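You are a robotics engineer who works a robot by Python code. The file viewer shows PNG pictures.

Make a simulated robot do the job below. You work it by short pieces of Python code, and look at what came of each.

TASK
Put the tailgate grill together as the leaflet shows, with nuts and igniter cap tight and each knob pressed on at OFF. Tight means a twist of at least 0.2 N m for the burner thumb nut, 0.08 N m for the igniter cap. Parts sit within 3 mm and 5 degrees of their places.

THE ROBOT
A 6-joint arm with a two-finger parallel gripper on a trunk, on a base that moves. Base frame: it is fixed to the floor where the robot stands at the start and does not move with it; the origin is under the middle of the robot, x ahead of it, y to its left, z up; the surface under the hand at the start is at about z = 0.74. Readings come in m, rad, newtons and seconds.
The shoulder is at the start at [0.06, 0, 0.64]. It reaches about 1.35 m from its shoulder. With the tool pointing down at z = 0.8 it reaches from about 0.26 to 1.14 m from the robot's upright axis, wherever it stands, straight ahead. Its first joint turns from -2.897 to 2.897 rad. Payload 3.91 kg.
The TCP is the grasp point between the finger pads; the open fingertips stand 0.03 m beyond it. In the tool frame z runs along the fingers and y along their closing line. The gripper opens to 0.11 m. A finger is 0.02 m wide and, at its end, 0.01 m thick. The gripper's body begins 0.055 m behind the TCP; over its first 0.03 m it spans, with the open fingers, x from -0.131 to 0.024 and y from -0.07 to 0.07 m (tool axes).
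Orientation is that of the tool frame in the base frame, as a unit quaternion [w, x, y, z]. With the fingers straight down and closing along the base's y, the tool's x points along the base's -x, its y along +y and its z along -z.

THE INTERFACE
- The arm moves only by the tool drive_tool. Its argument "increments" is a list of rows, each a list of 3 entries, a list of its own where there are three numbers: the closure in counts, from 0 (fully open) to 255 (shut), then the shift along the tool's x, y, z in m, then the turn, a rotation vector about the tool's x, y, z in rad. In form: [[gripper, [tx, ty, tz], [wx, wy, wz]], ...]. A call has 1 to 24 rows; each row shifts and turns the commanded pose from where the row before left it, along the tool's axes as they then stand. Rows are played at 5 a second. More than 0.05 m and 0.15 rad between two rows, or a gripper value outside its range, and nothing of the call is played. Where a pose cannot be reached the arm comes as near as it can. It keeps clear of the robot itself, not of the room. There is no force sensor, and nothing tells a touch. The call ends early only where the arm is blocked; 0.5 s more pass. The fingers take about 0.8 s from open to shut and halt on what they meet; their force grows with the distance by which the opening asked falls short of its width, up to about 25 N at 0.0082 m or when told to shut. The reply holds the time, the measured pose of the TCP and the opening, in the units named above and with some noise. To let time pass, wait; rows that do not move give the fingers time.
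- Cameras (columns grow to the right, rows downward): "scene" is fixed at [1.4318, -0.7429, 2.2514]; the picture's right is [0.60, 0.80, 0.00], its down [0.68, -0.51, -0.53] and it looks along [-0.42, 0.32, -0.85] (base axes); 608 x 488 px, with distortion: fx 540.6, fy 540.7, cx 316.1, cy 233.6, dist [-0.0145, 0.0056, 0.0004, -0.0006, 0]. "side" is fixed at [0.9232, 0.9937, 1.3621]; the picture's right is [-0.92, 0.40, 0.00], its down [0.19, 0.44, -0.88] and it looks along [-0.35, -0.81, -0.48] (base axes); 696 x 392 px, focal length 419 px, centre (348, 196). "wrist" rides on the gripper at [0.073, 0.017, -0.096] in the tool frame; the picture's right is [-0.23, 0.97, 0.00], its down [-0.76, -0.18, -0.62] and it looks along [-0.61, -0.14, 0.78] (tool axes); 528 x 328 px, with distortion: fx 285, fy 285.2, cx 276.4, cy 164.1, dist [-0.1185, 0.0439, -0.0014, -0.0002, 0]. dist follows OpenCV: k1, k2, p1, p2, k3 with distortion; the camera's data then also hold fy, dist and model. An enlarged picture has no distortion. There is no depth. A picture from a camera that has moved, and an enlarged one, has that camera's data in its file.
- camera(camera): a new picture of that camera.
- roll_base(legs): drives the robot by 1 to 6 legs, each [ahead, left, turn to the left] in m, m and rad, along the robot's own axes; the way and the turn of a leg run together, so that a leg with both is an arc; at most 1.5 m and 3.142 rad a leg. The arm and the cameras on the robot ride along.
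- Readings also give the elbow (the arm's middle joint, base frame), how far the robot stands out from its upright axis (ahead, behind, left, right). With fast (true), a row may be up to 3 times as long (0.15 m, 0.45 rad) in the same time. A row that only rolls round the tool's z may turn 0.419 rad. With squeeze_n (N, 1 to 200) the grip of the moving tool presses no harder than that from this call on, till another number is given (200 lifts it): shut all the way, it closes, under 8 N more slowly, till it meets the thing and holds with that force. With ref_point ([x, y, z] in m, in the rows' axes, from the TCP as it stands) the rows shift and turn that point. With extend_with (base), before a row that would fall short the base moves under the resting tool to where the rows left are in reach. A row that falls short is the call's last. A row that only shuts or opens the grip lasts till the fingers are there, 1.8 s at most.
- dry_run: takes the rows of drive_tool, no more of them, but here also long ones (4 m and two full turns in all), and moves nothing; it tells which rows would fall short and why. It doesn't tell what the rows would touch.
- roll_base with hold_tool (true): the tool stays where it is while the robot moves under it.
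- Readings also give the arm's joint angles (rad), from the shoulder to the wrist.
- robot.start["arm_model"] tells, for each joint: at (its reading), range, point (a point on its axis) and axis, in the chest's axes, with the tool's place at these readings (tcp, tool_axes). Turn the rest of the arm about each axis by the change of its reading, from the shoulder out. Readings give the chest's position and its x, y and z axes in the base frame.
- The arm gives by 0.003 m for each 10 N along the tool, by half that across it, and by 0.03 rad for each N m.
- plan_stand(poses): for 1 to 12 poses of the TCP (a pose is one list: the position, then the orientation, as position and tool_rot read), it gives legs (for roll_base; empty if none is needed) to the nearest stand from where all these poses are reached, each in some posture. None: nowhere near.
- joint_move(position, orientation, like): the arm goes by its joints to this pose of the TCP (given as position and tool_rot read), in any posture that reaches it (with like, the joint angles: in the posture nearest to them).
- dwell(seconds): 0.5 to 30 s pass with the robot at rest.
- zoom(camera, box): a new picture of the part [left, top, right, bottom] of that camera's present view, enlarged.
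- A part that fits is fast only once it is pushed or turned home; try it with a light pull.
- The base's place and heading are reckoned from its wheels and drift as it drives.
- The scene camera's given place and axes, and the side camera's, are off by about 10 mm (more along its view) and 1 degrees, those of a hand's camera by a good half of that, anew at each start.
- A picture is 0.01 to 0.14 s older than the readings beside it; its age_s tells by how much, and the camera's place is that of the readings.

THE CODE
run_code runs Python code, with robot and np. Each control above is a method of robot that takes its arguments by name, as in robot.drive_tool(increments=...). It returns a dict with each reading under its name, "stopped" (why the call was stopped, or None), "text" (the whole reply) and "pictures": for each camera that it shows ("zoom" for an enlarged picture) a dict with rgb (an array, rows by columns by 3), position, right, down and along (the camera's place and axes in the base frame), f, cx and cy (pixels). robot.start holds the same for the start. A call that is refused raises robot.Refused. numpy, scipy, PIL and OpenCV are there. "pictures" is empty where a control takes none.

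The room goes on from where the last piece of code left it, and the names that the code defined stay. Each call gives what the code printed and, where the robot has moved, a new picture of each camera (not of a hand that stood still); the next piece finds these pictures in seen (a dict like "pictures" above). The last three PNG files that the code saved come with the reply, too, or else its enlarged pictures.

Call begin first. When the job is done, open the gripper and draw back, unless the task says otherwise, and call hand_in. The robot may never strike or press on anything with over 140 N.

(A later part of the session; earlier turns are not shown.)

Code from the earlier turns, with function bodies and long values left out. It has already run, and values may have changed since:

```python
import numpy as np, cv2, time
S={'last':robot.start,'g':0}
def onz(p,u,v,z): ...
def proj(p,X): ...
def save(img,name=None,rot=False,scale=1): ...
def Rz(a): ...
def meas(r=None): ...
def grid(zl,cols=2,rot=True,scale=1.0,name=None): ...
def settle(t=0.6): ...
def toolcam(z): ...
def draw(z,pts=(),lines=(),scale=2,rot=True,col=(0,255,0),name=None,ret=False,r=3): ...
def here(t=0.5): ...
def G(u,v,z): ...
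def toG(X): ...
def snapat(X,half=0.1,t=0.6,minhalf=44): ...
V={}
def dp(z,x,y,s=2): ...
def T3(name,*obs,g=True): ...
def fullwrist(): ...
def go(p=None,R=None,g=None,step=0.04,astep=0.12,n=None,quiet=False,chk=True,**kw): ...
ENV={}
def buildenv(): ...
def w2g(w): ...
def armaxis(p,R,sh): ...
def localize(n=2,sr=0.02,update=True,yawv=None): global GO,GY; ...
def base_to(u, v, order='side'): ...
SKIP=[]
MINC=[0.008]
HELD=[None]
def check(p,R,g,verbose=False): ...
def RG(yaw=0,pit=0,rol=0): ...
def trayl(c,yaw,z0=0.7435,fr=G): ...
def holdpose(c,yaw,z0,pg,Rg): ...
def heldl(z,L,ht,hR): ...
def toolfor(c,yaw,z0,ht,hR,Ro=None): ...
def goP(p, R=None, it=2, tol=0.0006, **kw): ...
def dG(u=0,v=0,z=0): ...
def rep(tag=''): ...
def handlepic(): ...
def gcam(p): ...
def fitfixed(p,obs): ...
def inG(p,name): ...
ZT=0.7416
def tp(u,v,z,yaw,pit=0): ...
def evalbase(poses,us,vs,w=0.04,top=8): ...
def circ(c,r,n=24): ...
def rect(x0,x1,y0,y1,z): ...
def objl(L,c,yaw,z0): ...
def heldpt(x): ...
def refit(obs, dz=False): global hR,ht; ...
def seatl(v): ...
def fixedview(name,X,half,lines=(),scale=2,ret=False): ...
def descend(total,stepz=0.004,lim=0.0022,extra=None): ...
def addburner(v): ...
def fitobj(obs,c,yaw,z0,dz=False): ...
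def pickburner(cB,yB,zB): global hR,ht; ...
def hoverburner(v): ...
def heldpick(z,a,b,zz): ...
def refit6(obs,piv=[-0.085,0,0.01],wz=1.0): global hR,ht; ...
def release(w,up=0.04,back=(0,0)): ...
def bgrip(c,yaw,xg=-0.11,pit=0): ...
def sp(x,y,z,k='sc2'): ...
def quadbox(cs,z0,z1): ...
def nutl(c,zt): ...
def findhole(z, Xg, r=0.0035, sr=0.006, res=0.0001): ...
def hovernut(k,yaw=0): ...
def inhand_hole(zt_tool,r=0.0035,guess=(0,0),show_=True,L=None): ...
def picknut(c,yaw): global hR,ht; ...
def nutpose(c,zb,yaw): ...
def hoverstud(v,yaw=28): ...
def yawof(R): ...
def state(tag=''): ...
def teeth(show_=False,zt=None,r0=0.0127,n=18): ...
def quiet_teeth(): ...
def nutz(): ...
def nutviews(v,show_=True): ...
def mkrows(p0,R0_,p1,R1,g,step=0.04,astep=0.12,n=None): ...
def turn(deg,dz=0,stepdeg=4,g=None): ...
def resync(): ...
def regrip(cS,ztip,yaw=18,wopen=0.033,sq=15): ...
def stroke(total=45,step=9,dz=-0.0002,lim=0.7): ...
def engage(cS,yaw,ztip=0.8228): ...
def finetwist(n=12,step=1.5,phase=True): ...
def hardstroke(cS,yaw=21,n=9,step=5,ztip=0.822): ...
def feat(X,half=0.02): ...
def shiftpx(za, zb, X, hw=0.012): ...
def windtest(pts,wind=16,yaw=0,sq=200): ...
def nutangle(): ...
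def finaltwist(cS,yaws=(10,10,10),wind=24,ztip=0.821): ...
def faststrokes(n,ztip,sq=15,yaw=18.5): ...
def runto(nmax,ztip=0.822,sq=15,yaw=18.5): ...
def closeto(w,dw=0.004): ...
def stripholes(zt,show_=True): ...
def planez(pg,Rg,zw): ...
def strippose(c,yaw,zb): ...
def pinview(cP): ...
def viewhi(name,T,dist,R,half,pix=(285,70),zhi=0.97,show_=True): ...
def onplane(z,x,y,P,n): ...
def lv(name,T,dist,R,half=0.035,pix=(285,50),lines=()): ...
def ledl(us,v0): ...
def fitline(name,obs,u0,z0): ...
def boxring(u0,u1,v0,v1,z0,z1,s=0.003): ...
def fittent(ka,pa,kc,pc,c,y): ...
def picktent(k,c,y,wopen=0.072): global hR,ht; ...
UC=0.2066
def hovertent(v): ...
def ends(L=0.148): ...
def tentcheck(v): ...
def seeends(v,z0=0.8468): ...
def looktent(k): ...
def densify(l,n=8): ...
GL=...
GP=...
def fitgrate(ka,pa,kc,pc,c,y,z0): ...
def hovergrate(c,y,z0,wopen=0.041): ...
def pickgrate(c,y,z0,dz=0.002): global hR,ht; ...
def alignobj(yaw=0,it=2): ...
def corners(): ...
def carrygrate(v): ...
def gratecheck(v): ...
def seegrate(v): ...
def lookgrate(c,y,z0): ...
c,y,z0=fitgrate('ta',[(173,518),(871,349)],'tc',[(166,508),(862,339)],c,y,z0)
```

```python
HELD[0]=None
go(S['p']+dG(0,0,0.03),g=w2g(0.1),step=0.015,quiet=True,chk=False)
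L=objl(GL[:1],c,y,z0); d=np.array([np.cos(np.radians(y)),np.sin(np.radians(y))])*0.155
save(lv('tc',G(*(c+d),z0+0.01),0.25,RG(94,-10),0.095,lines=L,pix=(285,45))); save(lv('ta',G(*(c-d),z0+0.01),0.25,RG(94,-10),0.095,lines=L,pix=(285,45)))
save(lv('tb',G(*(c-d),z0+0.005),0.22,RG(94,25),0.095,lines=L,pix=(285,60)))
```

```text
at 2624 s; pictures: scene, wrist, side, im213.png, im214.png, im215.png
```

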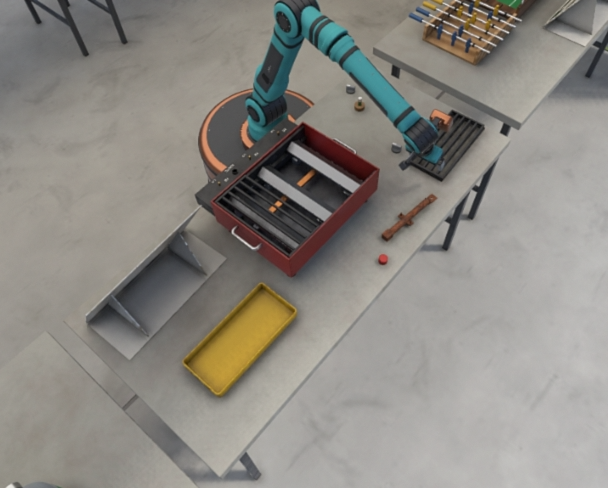

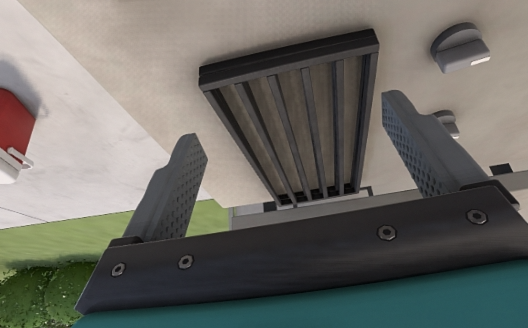

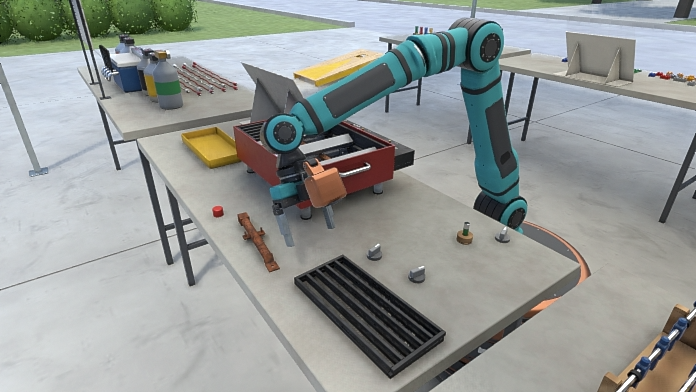

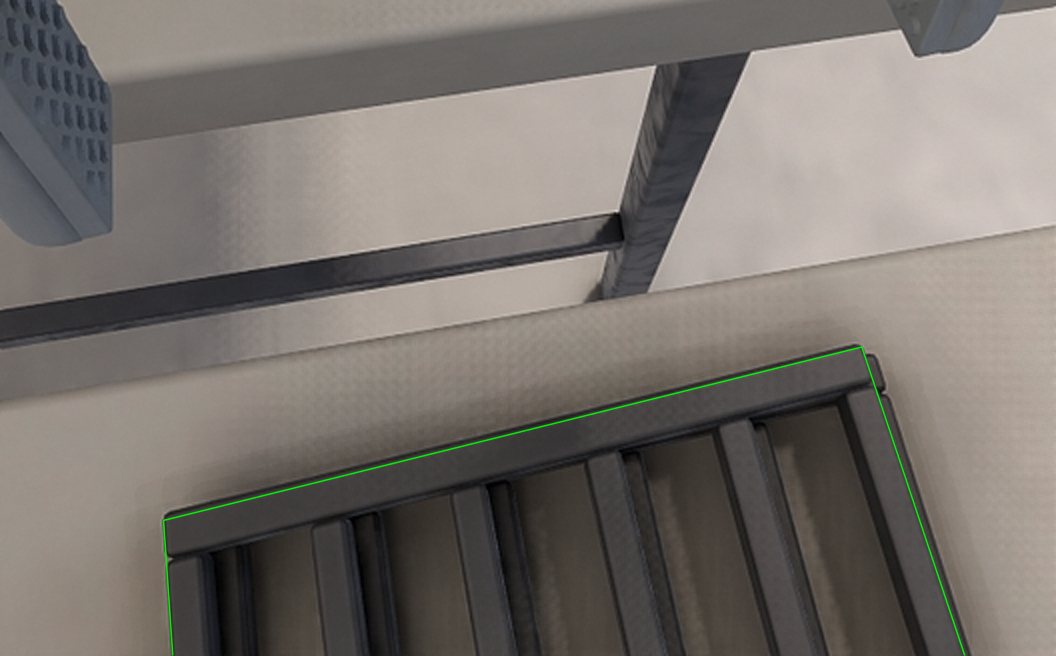

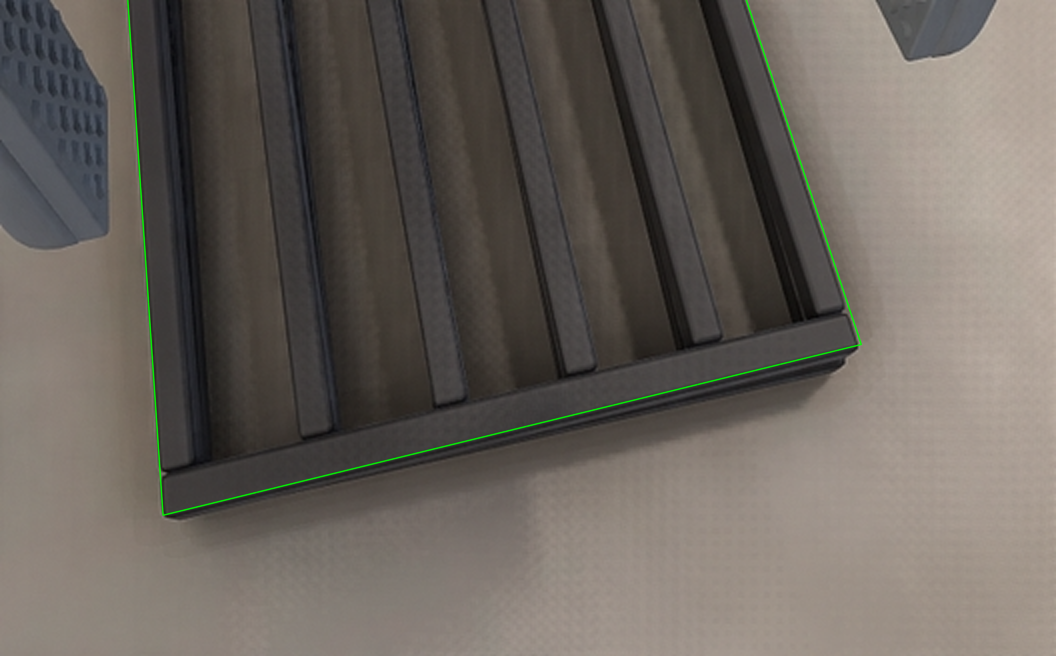

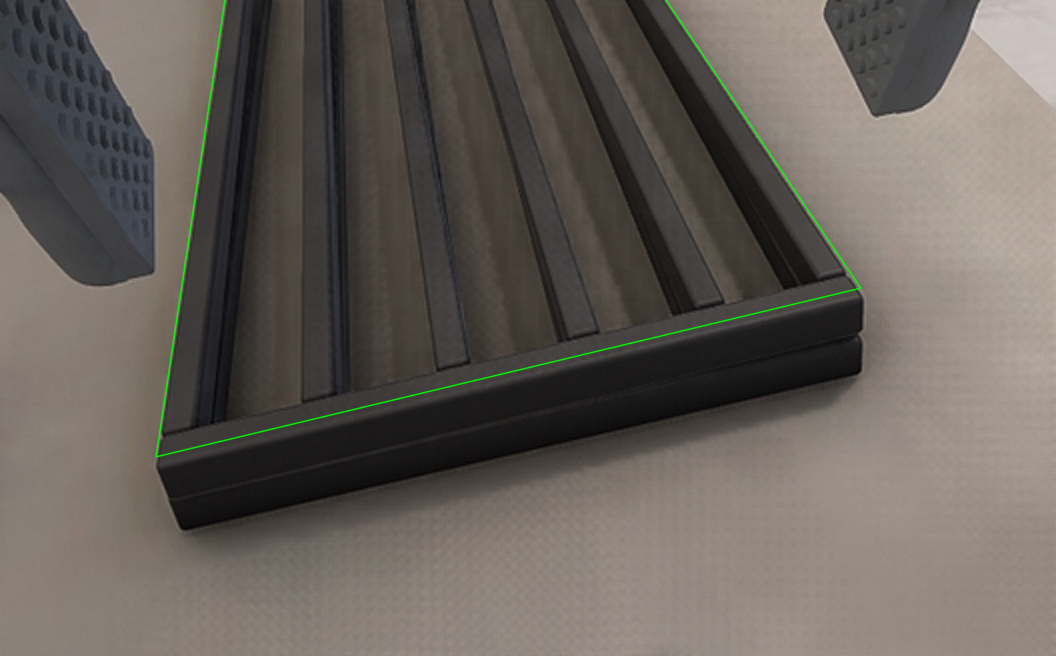

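```python
T3('-u',('ta',163,515),('tb',157,460)); T3('+u',('ta',858,347),('tb',862,293))
T3('bar end',('ta',436,406),('tb',439,370)); T3('bar end',('ta',596,369),('tb',599,332))
F=onz(*dp(V['tb'],861,372),ZT); print(toG(F))
for q in ((862,293),(862,333)): print(toG(onplane(V['tb'],*q,F,dG(-0.07,1,0))))
F=onz(*dp(V['tb'],183,530),ZT); print(toG(F))
for q in ((157,460),(170,497)): print(toG(onplane(V['tb'],*q,F,dG(-0.07,1,0))))
```

```text
-u [0.3675 0.4099 0.7606] res mm [0.1 0.1]
+u [0.5033 0.4182 0.7604] res mm [0.3 0.3]
bar end [0.419  0.4209 0.7585] res mm [0.1 0.1]
bar end [0.4509 0.4226 0.7588] res mm [0.2 0.2]
[0.5028 0.4158 0.7416]
[0.5025 0.4157 0.7629]
[0.5028 0.4158 0.7523]
[0.3673 0.4098 0.7416]
[0.3676 0.4099 0.7607]
[0.3673 0.4098 0.7508]
at 2624 s; pictures: none, as the robot has not moved
```

```python
go(G(c[0],c[1]-0.1,0.90),RG(y),g=w2g(0.041),quiet=True); go(G(c[0],c[1],0.87),quiet=True)
hovergrate(c,y,z0)
SKIP[:]=[('fingers','table')]
R=RG(y); p=G(c[0],c[1],z0+0.0008)-R@np.array([0,0.0003,0.03])
goP(p+dG(0,0,0.004),step=0.005,it=1); goP(p,step=0.002,it=3)
go(g=255,quiet=True,chk=False,squeeze_n=200); settle(1.0); pg,Rg=rep('gripped')
def barsnap():
    p,R=meas(); return snapat(p+R@np.array([0,0,0.025]),0.035,t=0)
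ims=[barsnap()]
for i in range(5):
    go(S['p']+dG(0,0,0.0015),quiet=True,chk=False); state(str(i))
    if i in (1,2,4): ims.append(barsnap())
grid(ims)
```

```text
at G [0.4255 0.5695 0.8072] err mm [-0.4  0.6  0.6] rot [ 0.08  0.23 -0.21]
0.0398
at G [0.4259 0.5682 0.7865] err mm [-0.1 -0.7  0.1] rot [ 0.07  0.19 -0.18]
at G [0.426  0.5689 0.7828] err mm [ 0.  -0.   0.4] rot [ 0.11  0.15 -0.17]
gripped G [0.4252 0.5692 0.7831] lag mm [1.  0.5 0.2] rot [ 0.05  0.13 -0.17] w 0.0332
0 yaw 93.5 tip [0.4255 0.5689 0.753 ] lag [ 1.4  0.2 -1.5] rot [ 0.04  0.13 -0.15] w 0.0332 j7 -1.374
1 yaw 93.5 tip [0.4252 0.5685 0.7536] lag [ 1.1 -0.2 -2.4] rot [-0.05  0.22 -0.19] w 0.0332 j7 -1.374
2 yaw 93.4 tip [0.4258 0.5675 0.7546] lag [ 1.8 -1.1 -2.9] rot [-0.09  0.29 -0.23] w 0.0332 j7 -1.374
3 yaw 93.4 tip [0.4243 0.5693 0.7556] lag [ 0.2  0.6 -3.4] rot [-0.05  0.27 -0.25] w 0.0332 j7 -1.372
4 yaw 93.4 tip [0.4257 0.5683 0.7573] lag [ 1.7 -0.3 -3.2] rot [-0.06  0.3  -0.25] w 0.0332 j7 -1.372
at 2647 s; pictures: scene, wrist, side, im216.png, im217.png
```

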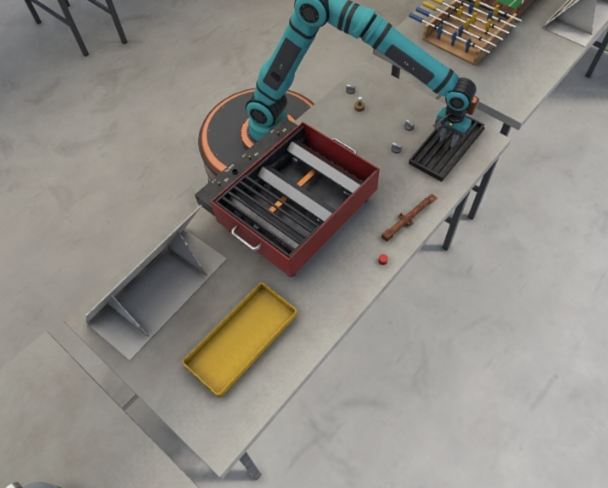

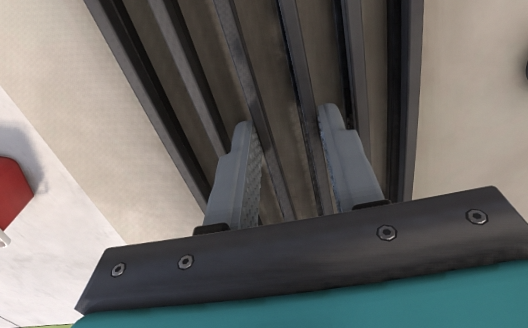

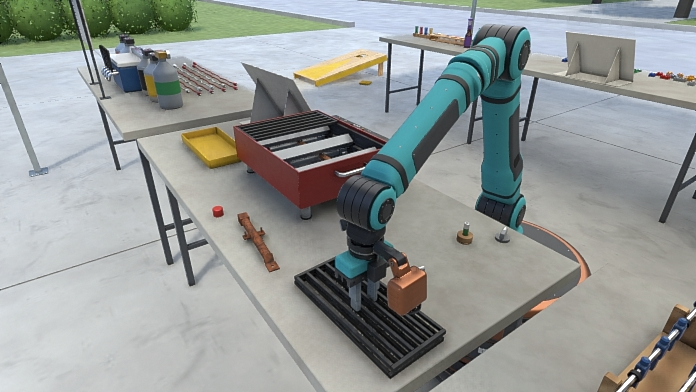

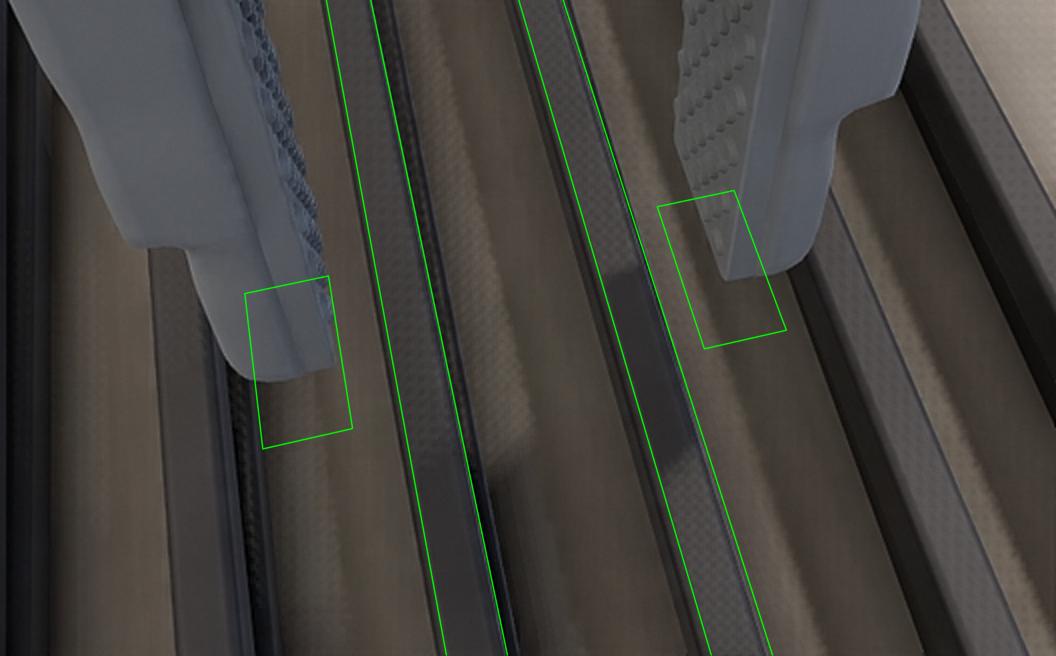

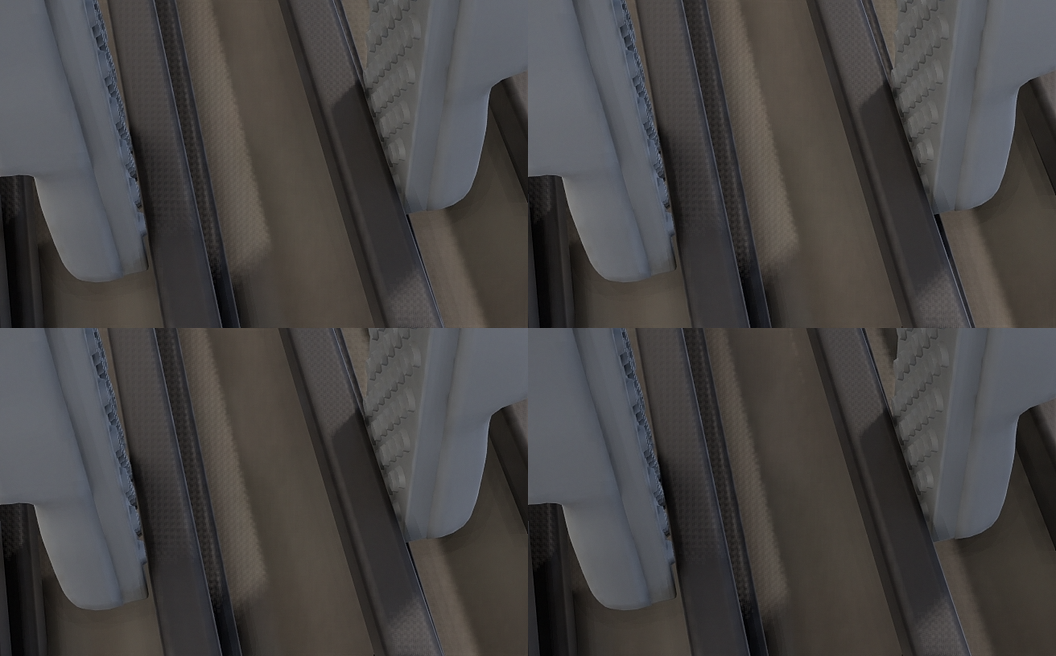

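```python
def baredges():
    # tool-y of the outer edges of the outer bars, assuming a plane at tool z = 0.022 -> apparent width tells the depth
    z=fullwrist(); tcm=toolcam(z); out=[]
    for x in (0.045,0.02):
        row=[]
        for s in (1,-1):
            ys=s*np.arange(0.058,0.078,0.0001); P=np.array([[xx,yy,0.022] for yy in ys for xx in np.linspace(x-0.006,x+0.006,7)]); uv=proj(tcm,P).astype(np.float32)
            g=cv2.remap(np.ascontiguousarray(z['rgb']).astype(np.float32).mean(2),uv[None,:,0],uv[None,:,1],cv2.INTER_LINEAR)[0].reshape(len(ys),7).mean(1)
            dg=np.convolve(np.gradient(g),np.ones(7)/7,'same'); i=np.argmax(dg[10:-10])+10; row.append(ys[i])
        out.append(row[0]-row[1])
    return (np.array(out)*1000).round(1)
settle(3.0); state('held'); print(baredges())
go(S['p']+dG(0,0,-0.002),quiet=True,chk=False)
for sq in (200,18,13):
    go(g=255,quiet=True,chk=False,squeeze_n=sq); settle(3.0); state('sq %d'%sq); print(baredges())
go(g=255,quiet=True,chk=False,squeeze_n=200)
```

```text
held yaw 93.4 tip [0.4257 0.5683 0.7573] lag [ 1.7 -0.3 -3.2] rot [-0.06  0.3  -0.25] w 0.0332 j7 -1.372
[135.2 135.3]
sq 200 yaw 93.4 tip [0.4253 0.5688 0.7561] lag [ 1.3  0.1 -2.4] rot [-0.02  0.32 -0.27] w 0.0332 j7 -1.374
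[135.2 135.3]
sq 18 yaw 93.4 tip [0.4248 0.5686 0.7548] lag [ 0.6 -0.2 -3.7] rot [ 0.28 -0.07 -0.27] w 0.0332 j7 -1.375
[135.2 135.3]
sq 13 yaw 93.4 tip [0.425  0.5685 0.755 ] lag [ 0.9 -0.2 -3.4] rot [ 0.18  0.05 -0.27] w 0.0332 j7 -1.375
[135.2 135.2]
at 2664 s; pictures: scene, wrist, side
```

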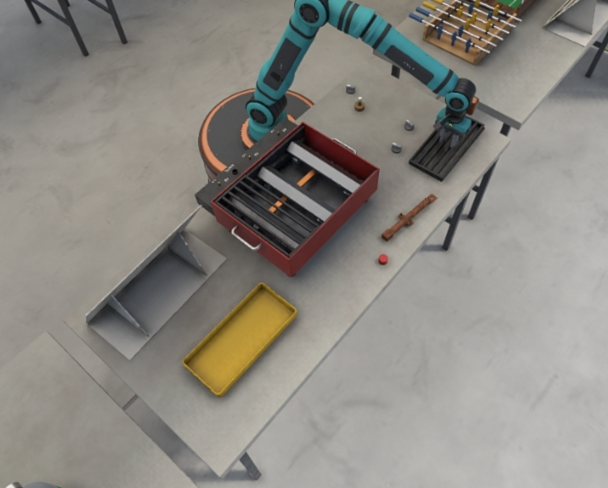

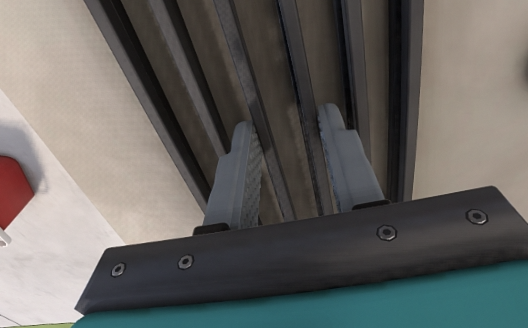

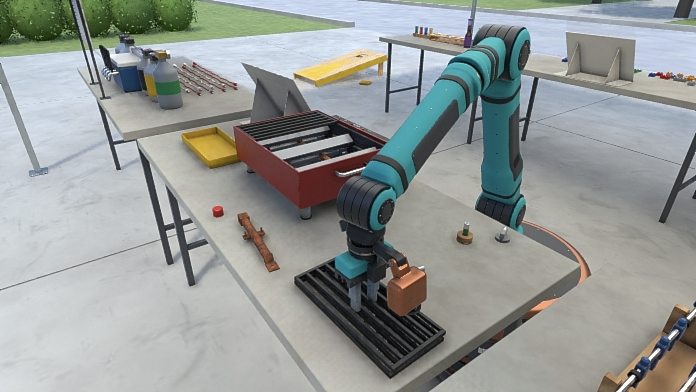

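```python
ht,hR=holdpose(c,y,z0,pg,Rg); print(ht*1000)
ht[1]=0.0003; ex=hR[:,0].copy(); ex[1]=0; ex/=np.linalg.norm(ex); ey=np.array([0,1.,0]); hR=np.column_stack([ex,ey,np.cross(ex,ey)])
def holding(b0=None):
    b=baredges(); w=S['last']['gripper_width']; print('  w',w,'span',b)
    if w<0.031 or (b0 is not None and np.abs(b-b0).max()>0.8): raise RuntimeError('slipping')
    return b
b0=holding()
go(S['p']+dG(0,0,0.006),step=0.002,quiet=True,chk=False); holding(b0)
for k in range(2):
    go(S['p']+dG(0,0,0.008),step=0.008,quiet=True,chk=False); go(S['p']+dG(0,0,-0.008),step=0.008,quiet=True,chk=False); holding(b0)
go(S['p']+dG(0,0,0.014),step=0.004,quiet=True,chk=False); settle(2); holding(b0)
HELD[0]=ht+GP@hR.T; SKIP[:]=[]; MINC[0]=0.006
def carrygrate(v,b0):
    go([S['p'][0],S['p'][1],0.86],step=0.01,quiet=True); holding(b0)
    go([S['p'][0],S['p'][1],0.965],step=0.012,quiet=True); holding(b0)
    p,R=toolfor([0.33,0.36],0,0.93,ht,hR); go(p,R,step=0.015,astep=0.06,quiet=True); holding(b0)
    p,R=toolfor([UC,v],0,0.928,ht,hR); go(p,R,step=0.015,astep=0.06,quiet=True); holding()
    MINC[0]=0.001
    p,R=toolfor([UC,v],0,0.915,ht,hR); go(p,R,step=0.008,quiet=True); alignobj()
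    p,R=toolfor([UC,v],0,0.905,ht,hR); goP(p,S['R'],step=0.005,it=4,tol=0.0006); corners()
def holding(b0=None):
    b=baredges(); w=S['last']['gripper_width']; print('  w',w,'span',b)
    if w<0.031: raise RuntimeError('slipped')
    return b
carrygrate(0.0,b0); gratecheck(0.0)
```

```text
[ 0.3296 -0.5033 31.5208]
  w 0.0332 span [135.2 135.2]
  w 0.0332 span [135.1 135.2]
  w 0.0332 span [135.1 135.2]
  w 0.0332 span [135.1 135.2]
  w 0.0332 span [135.1 135.2]
  w 0.0332 span [135.1 135.1]
  w 0.0332 span [135. 135.]
  w 0.0332 span [129.  135.1]
  w 0.0332 span [145.9 145.9]
  clr (0.0165, 'held', 'grateR', 1.0)
obj rot [ 0.09 -0.02  0.33]
  clr (0.0068, 'held', 'grateR', 1.0)
at G [0.2068 0.     0.9362] err mm [-0.1  0.3 -0.4] rot [ 0.3  -0.   -0.18]
corners [[0.0519, -0.0684, 0.9043], [0.0512, 0.0676, 0.9045], [0.3619, -0.0668, 0.9047], [0.3612, 0.0692, 0.9049]]
corners [[0.0519, -0.0684, 0.9043], [0.0512, 0.0676, 0.9045], [0.3619, -0.0668, 0.9047], [0.3612, 0.0692, 0.9049]]
at 2694 s; pictures: scene, wrist, side, im218.png, im219.png, im220.png
```

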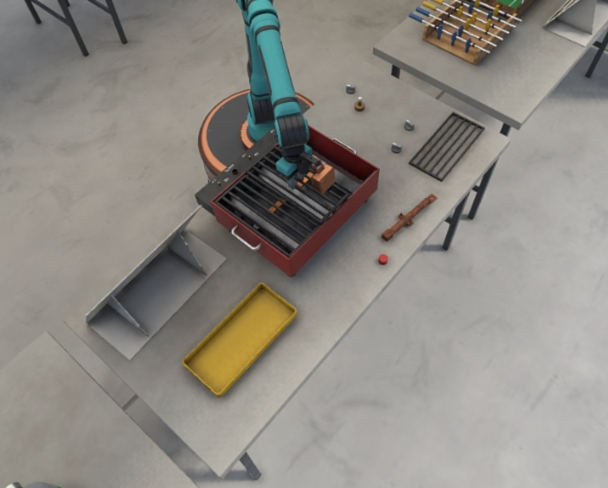

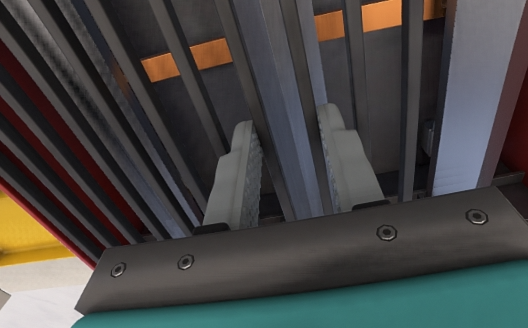

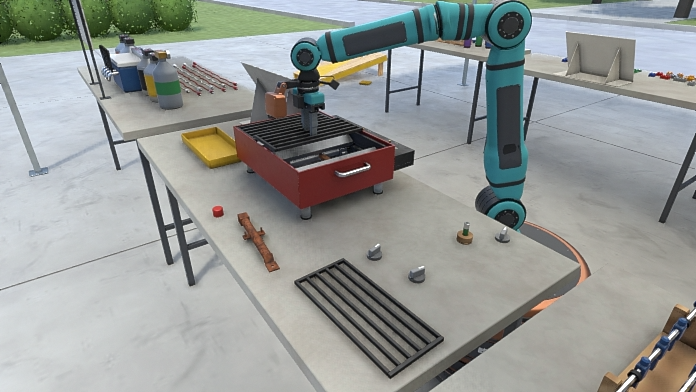

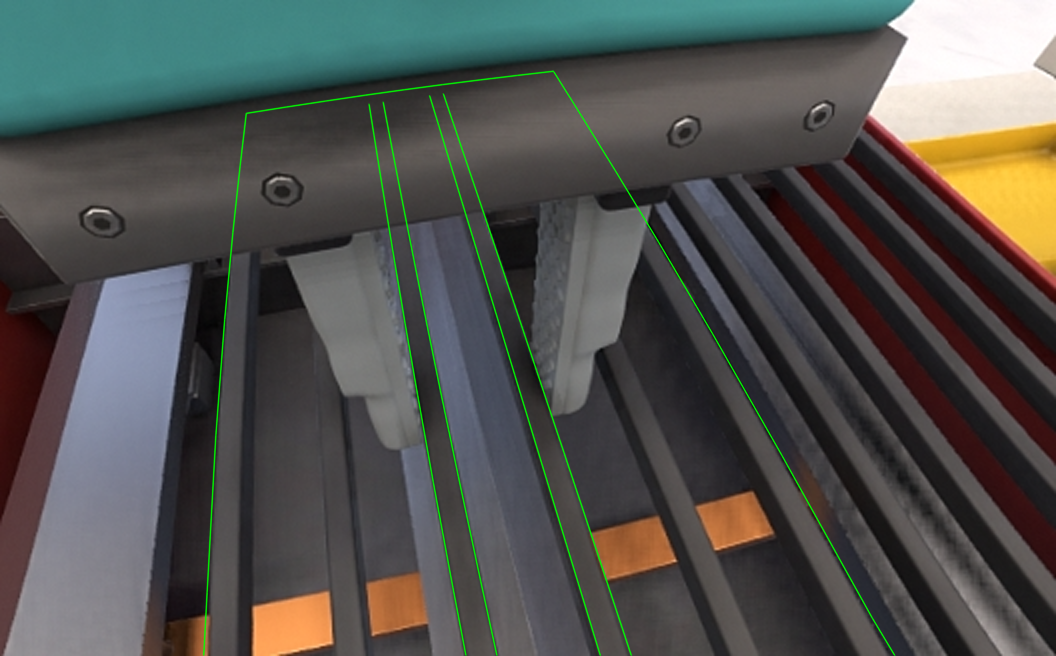

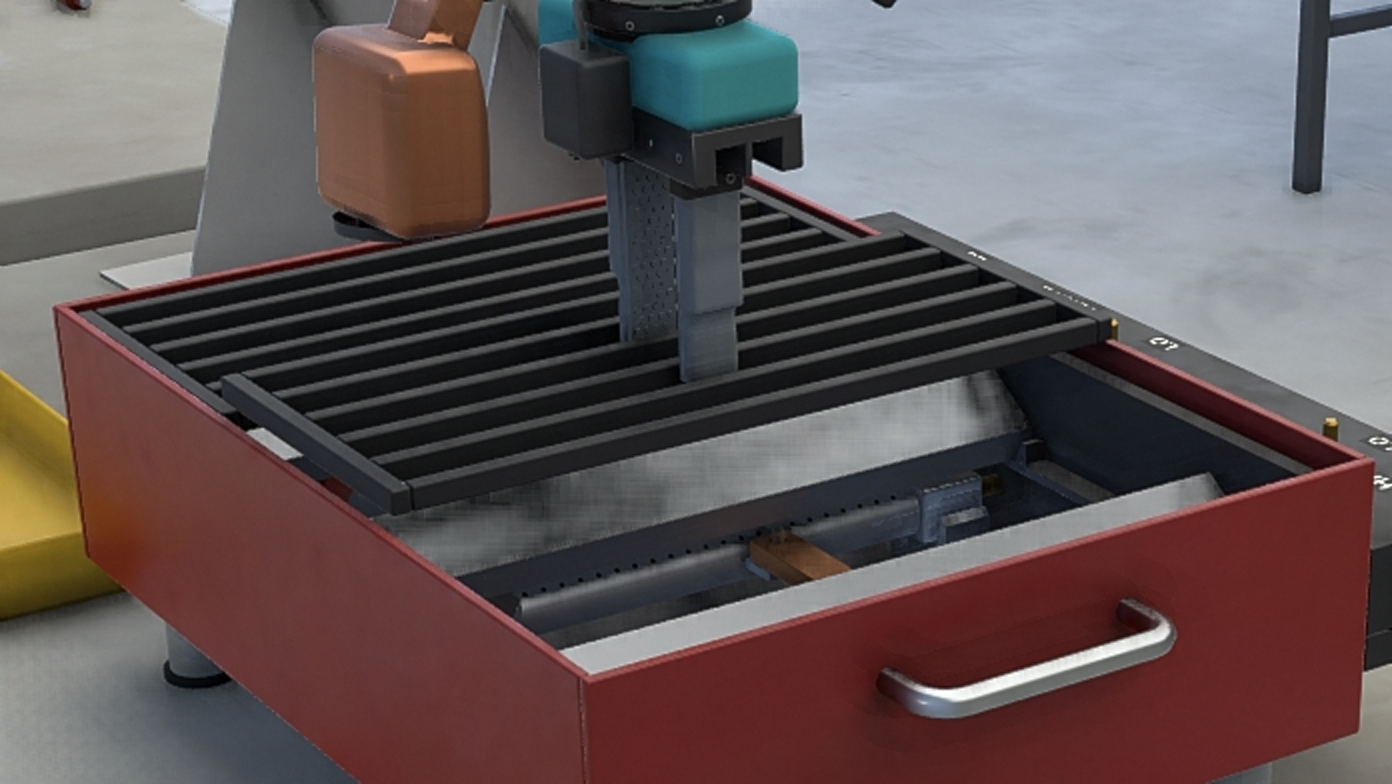

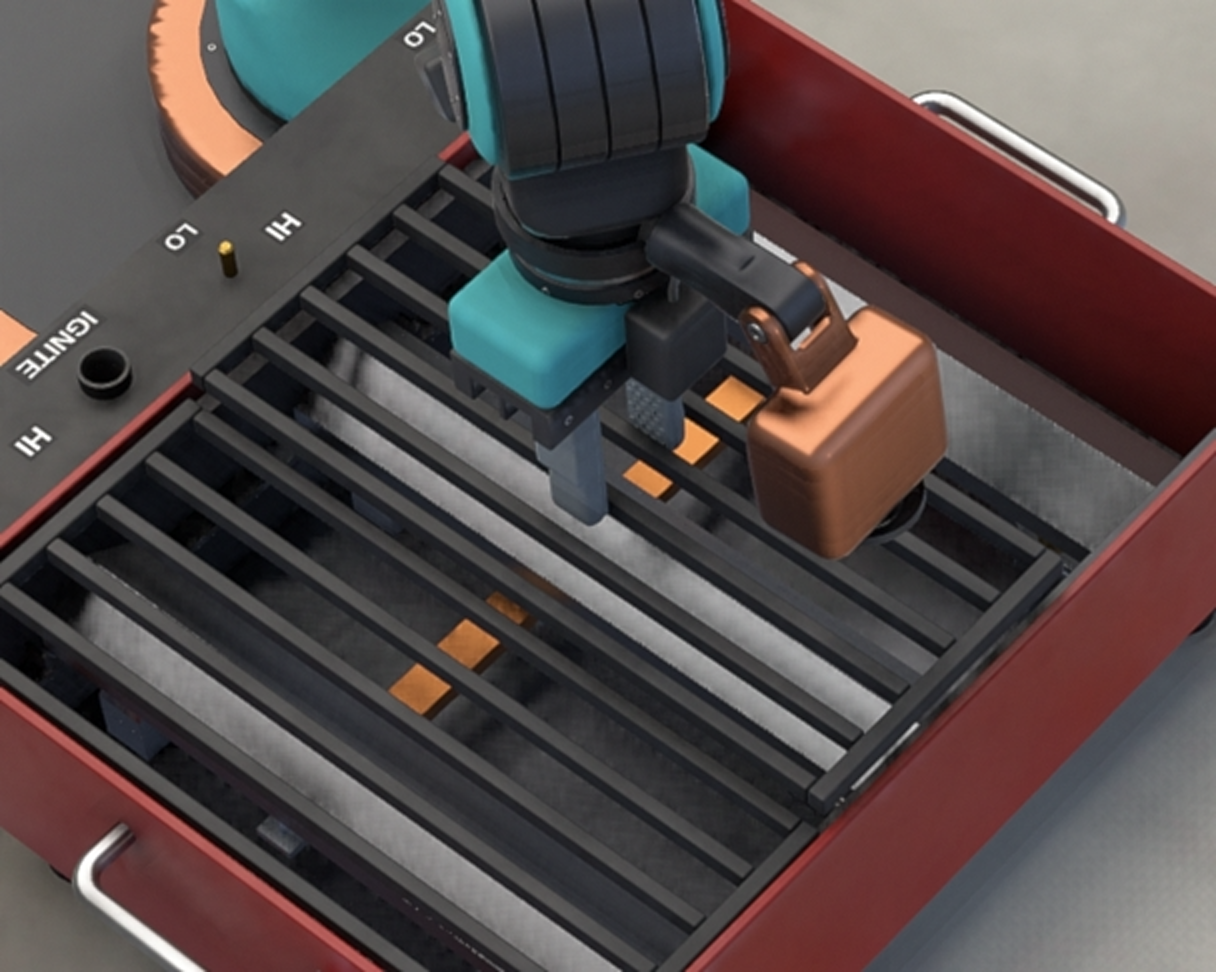

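```python
go(R=Rz(-0.15)@S['R'],quiet=True,chk=False)
descend(0.013,0.0022,lim=0.004); corners()
descend(0.007,0.0014,lim=0.0022); corners(); p,R=here()
if toG(p+R@ht)[2]<0.8915:
    release(0.041,up=0.03); go(S['p']+dG(0,0,0.05),step=0.03,quiet=True,chk=False); MINC[0]=0.006
    seegrate(0.0)
else: gratecheck(0.0)
```

```text
obj [0.2067 0.0007 0.902 ] lag [ 0.   0.6 -0.8] rot [ 0.26 -0.06  0.04]
  obj [ 0.2057 -0.0002  0.8993] lag [-1.  -0.2 -1.3] rot [ 0.22 -0.06  0.05]
  obj [ 0.2063 -0.0001  0.8971] lag [-0.4 -0.1 -1.3] rot [ 0.27 -0.09  0.04]
  obj [0.2075 0.0008 0.8954] lag [ 0.9  0.8 -0.7] rot [ 0.3  -0.01 -0.03]
  obj [0.2063 0.0001 0.893 ] lag [-0.4  0.1 -1. ] rot [ 0.29 -0.06  0.05]
  obj [0.2056 0.0002 0.8908] lag [-1.1  0.3 -1. ] rot [ 0.25 -0.06 -0.01]
corners [[0.051, -0.0686, 0.8906], [0.0503, 0.0674, 0.8907], [0.361, -0.0669, 0.8909], [0.3603, 0.0691, 0.891]]
  obj [ 0.2053 -0.0003  0.8899] lag [-1.3 -0.3 -0.5] rot [ 0.3  -0.06  0.  ]
  obj [0.2059 0.0004 0.8902] lag [-0.7  0.5  1.2] rot [ 0.24 -0.03  0.04]
  obj [0.2064 0.0006 0.8902] lag [-0.2  0.7  2.6] rot [ 0.23 -0.04  0.04]
  contact
corners [[0.0518, -0.0683, 0.8901], [0.051, 0.0677, 0.8902], [0.3618, -0.0665, 0.8903], [0.361, 0.0695, 0.8903]]
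at 2717 s; pictures: scene, wrist, side, im221.png, im222.png
```

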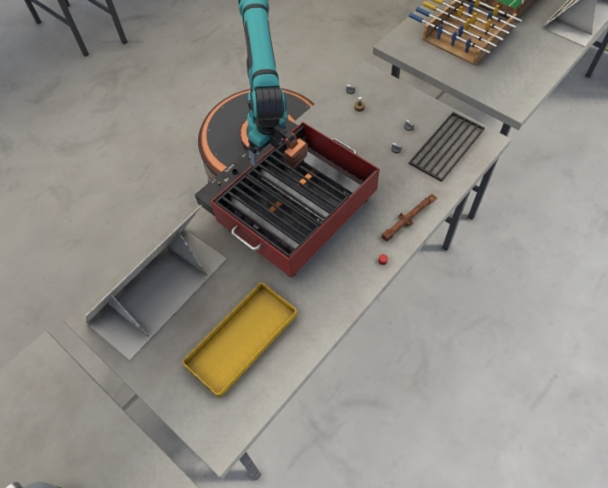

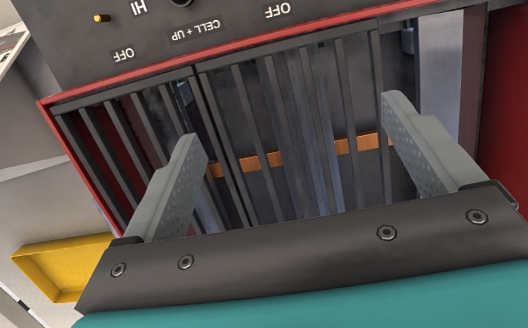

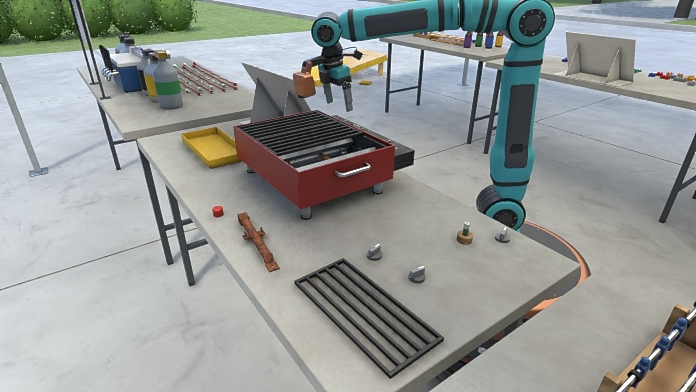

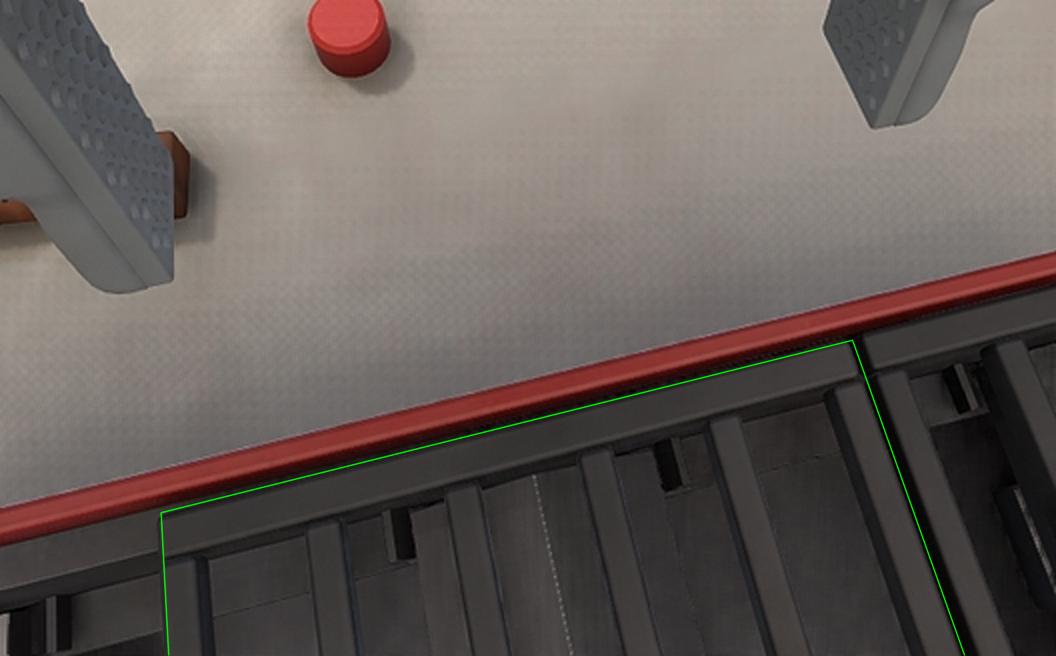

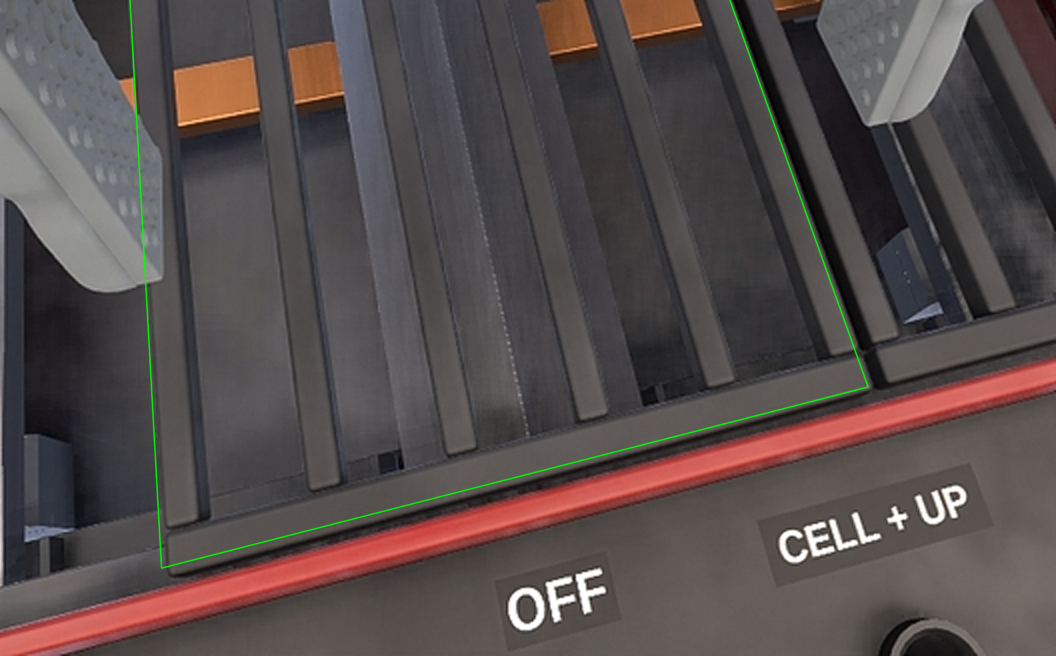

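```python
ENV['grateM']=np.array([UC,0.0,0.889])+GP; buildenv()
c=np.array([0.4262,0.5685]); y=93.0; z0=ZT; lookgrate(c,y,z0)
```

```text
at 2731 s; pictures: scene, wrist, side, im223.png, im224.png
```

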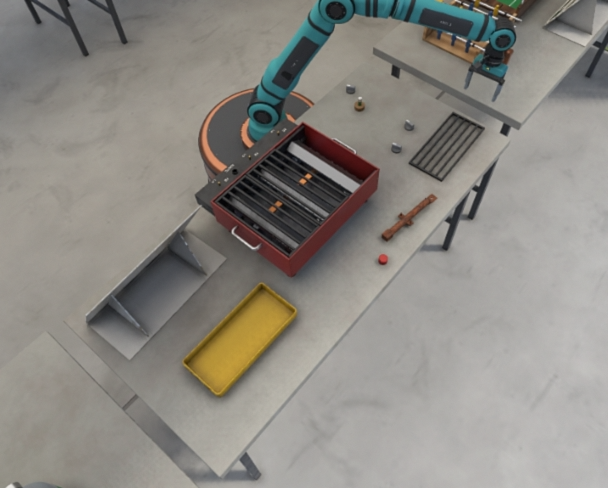

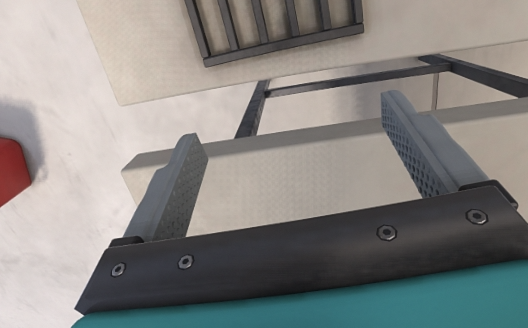

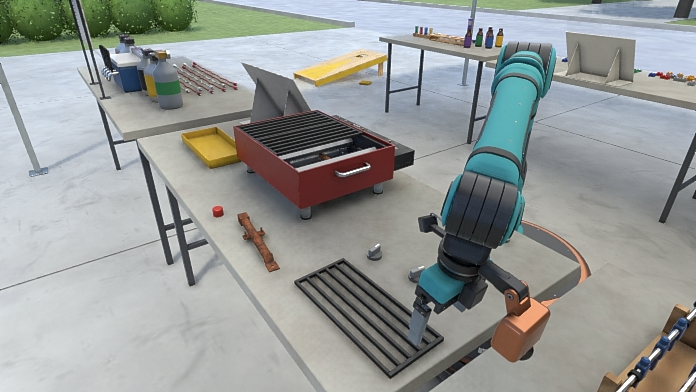

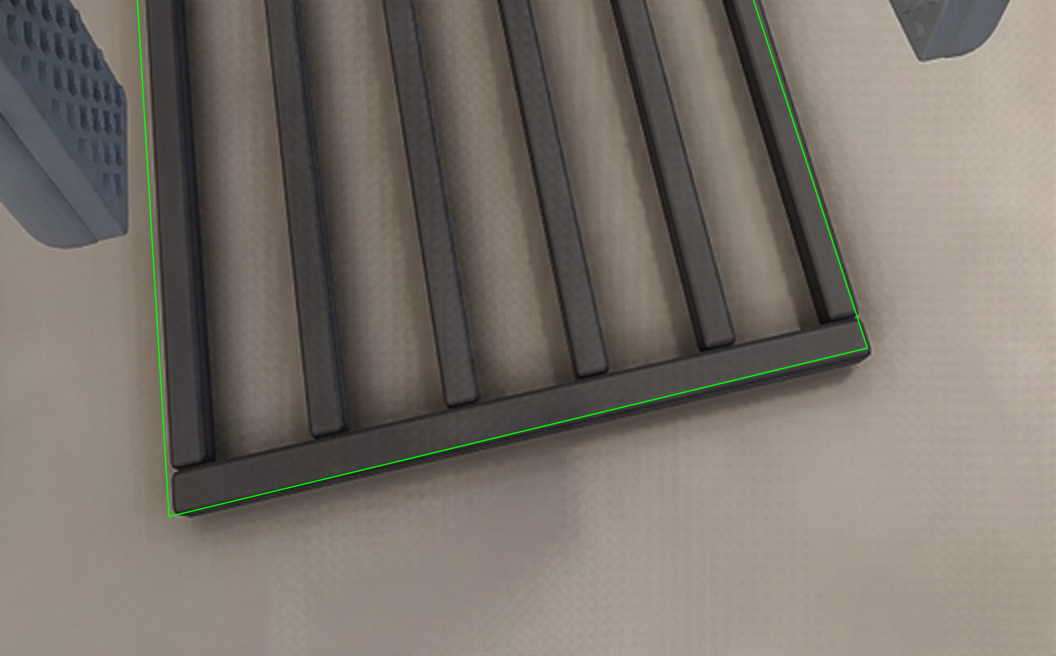

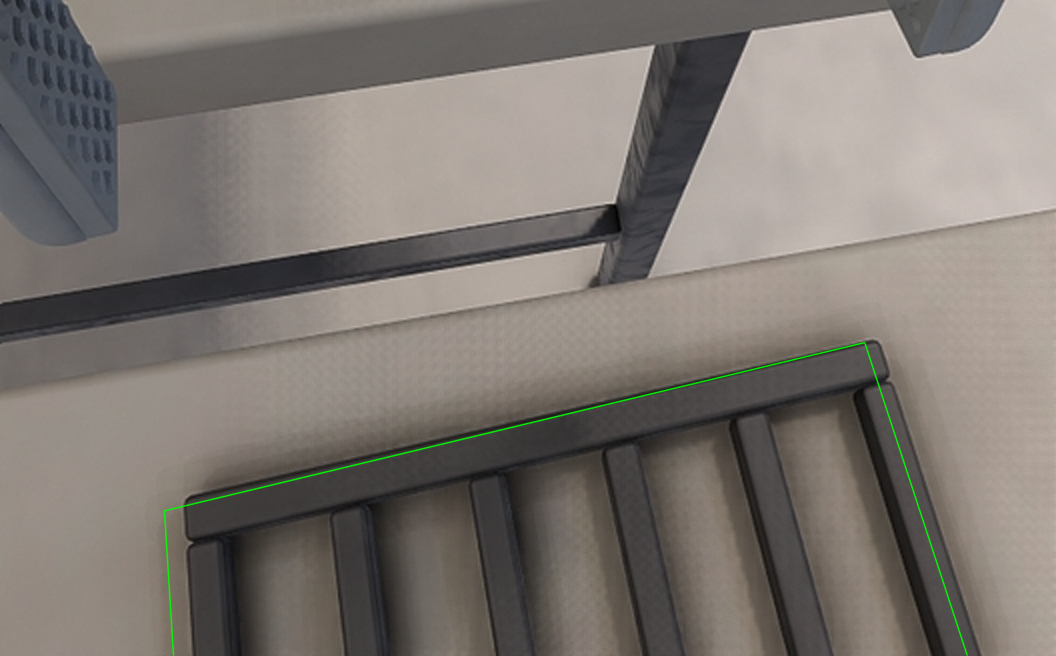

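```python
c,y,z0=fitgrate('ta',[(173,514),(871,352)],'tc',[(184,498),(879,339)],c,y,z0); print(c,y)
go(G(c[0],c[1],0.89),RG(y),g=w2g(0.041),quiet=True)
hovergrate(c,y,z0)
SKIP[:]=[('fingers','table')]
R=RG(y); p=G(c[0],c[1],z0+0.0008)-R@np.array([0,0.0003,0.03])
goP(p+dG(0,0,0.004),step=0.005,it=1); goP(p,step=0.002,it=3)
go(g=255,quiet=True,chk=False,squeeze_n=200); settle(1.0); pg,Rg=rep('gripped')
ht,hR=holdpose(c,y,z0,pg,Rg); print(ht*1000)
ht[1]=0.0003; ex=hR[:,0].copy(); ex[1]=0; ex/=np.linalg.norm(ex); ey=np.array([0,1.,0]); hR=np.column_stack([ex,ey,np.cross(ex,ey)])
b0=holding()
for i in range(5):
    go(S['p']+dG(0,0,0.0015),quiet=True,chk=False); state(str(i))
holding()
go(S['p']+dG(0,0,0.006),step=0.002,quiet=True,chk=False); holding(b0)
for k in range(2):
    go(S['p']+dG(0,0,0.008),step=0.008,quiet=True,chk=False); go(S['p']+dG(0,0,-0.008),step=0.008,quiet=True,chk=False); holding(b0)
go(S['p']+dG(0,0,0.014),step=0.004,quiet=True,chk=False); settle(2); holding(b0)
z=fullwrist(); draw(z,lines=heldl(z,GL,ht,hR))
```

```text
fit mm [ 2.03  0.22 -0.  ] deg -0.52 res mm [ 0.21  0.57  0.05  0.52  0.22 -0.63 -0.49 -0.35]
[np.float64(0.4282317573748725), np.float64(0.5687243535226009)] 92.48088744298892
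at G [0.4288 0.5684 0.7964] err mm [ 0.3 -0.3 -0.2] rot [-0.1   0.15 -0.34]
0.0407
at G [0.429  0.568  0.7764] err mm [ 0.4 -0.8 -0. ] rot [-0.16  0.08 -0.25]
at G [0.4279 0.5694 0.7727] err mm [-0.6  0.7  0.3] rot [-0.08  0.23 -0.28]
gripped G [0.4294 0.5678 0.7735] lag mm [1.2 0.  1.5] rot [-0.07  0.25 -0.24] w 0.033
[-1.0496  0.9902 31.9104]
  w 0.033 span [135.9 135.9]
0 yaw 92.2 tip [0.4294 0.5675 0.7435] lag [ 1.3 -0.2 -0. ] rot [-0.09  0.24 -0.27] w 0.033 j7 -1.351
1 yaw 92.1 tip [0.4287 0.5677 0.7437] lag [ 0.5  0.  -1.4] rot [-0.14  0.12 -0.37] w 0.033 j7 -1.351
2 yaw 92.2 tip [0.4281 0.5687 0.7444] lag [-0.1  1.1 -2.1] rot [-0.18  0.2  -0.29] w 0.033 j7 -1.351
3 yaw 92.2 tip [0.429  0.5689 0.7445] lag [ 0.9  1.2 -3.5] rot [-0.15  0.28 -0.23] w 0.033 j7 -1.351
4 yaw 92.2 tip [0.4283 0.5678 0.7454] lag [ 0.2  0.1 -4.1] rot [-0.16  0.22 -0.24] w 0.033 j7 -1.351
  w 0.033 span [135.6 135.8]
  w 0.033 span [135.5 135.8]
  w 0.033 span [135.5 135.8]
  w 0.033 span [135.5 135.8]
  w 0.033 span [135.5 135.8]
at 2760 s; pictures: scene, wrist, side, im225.png, im226.png
```

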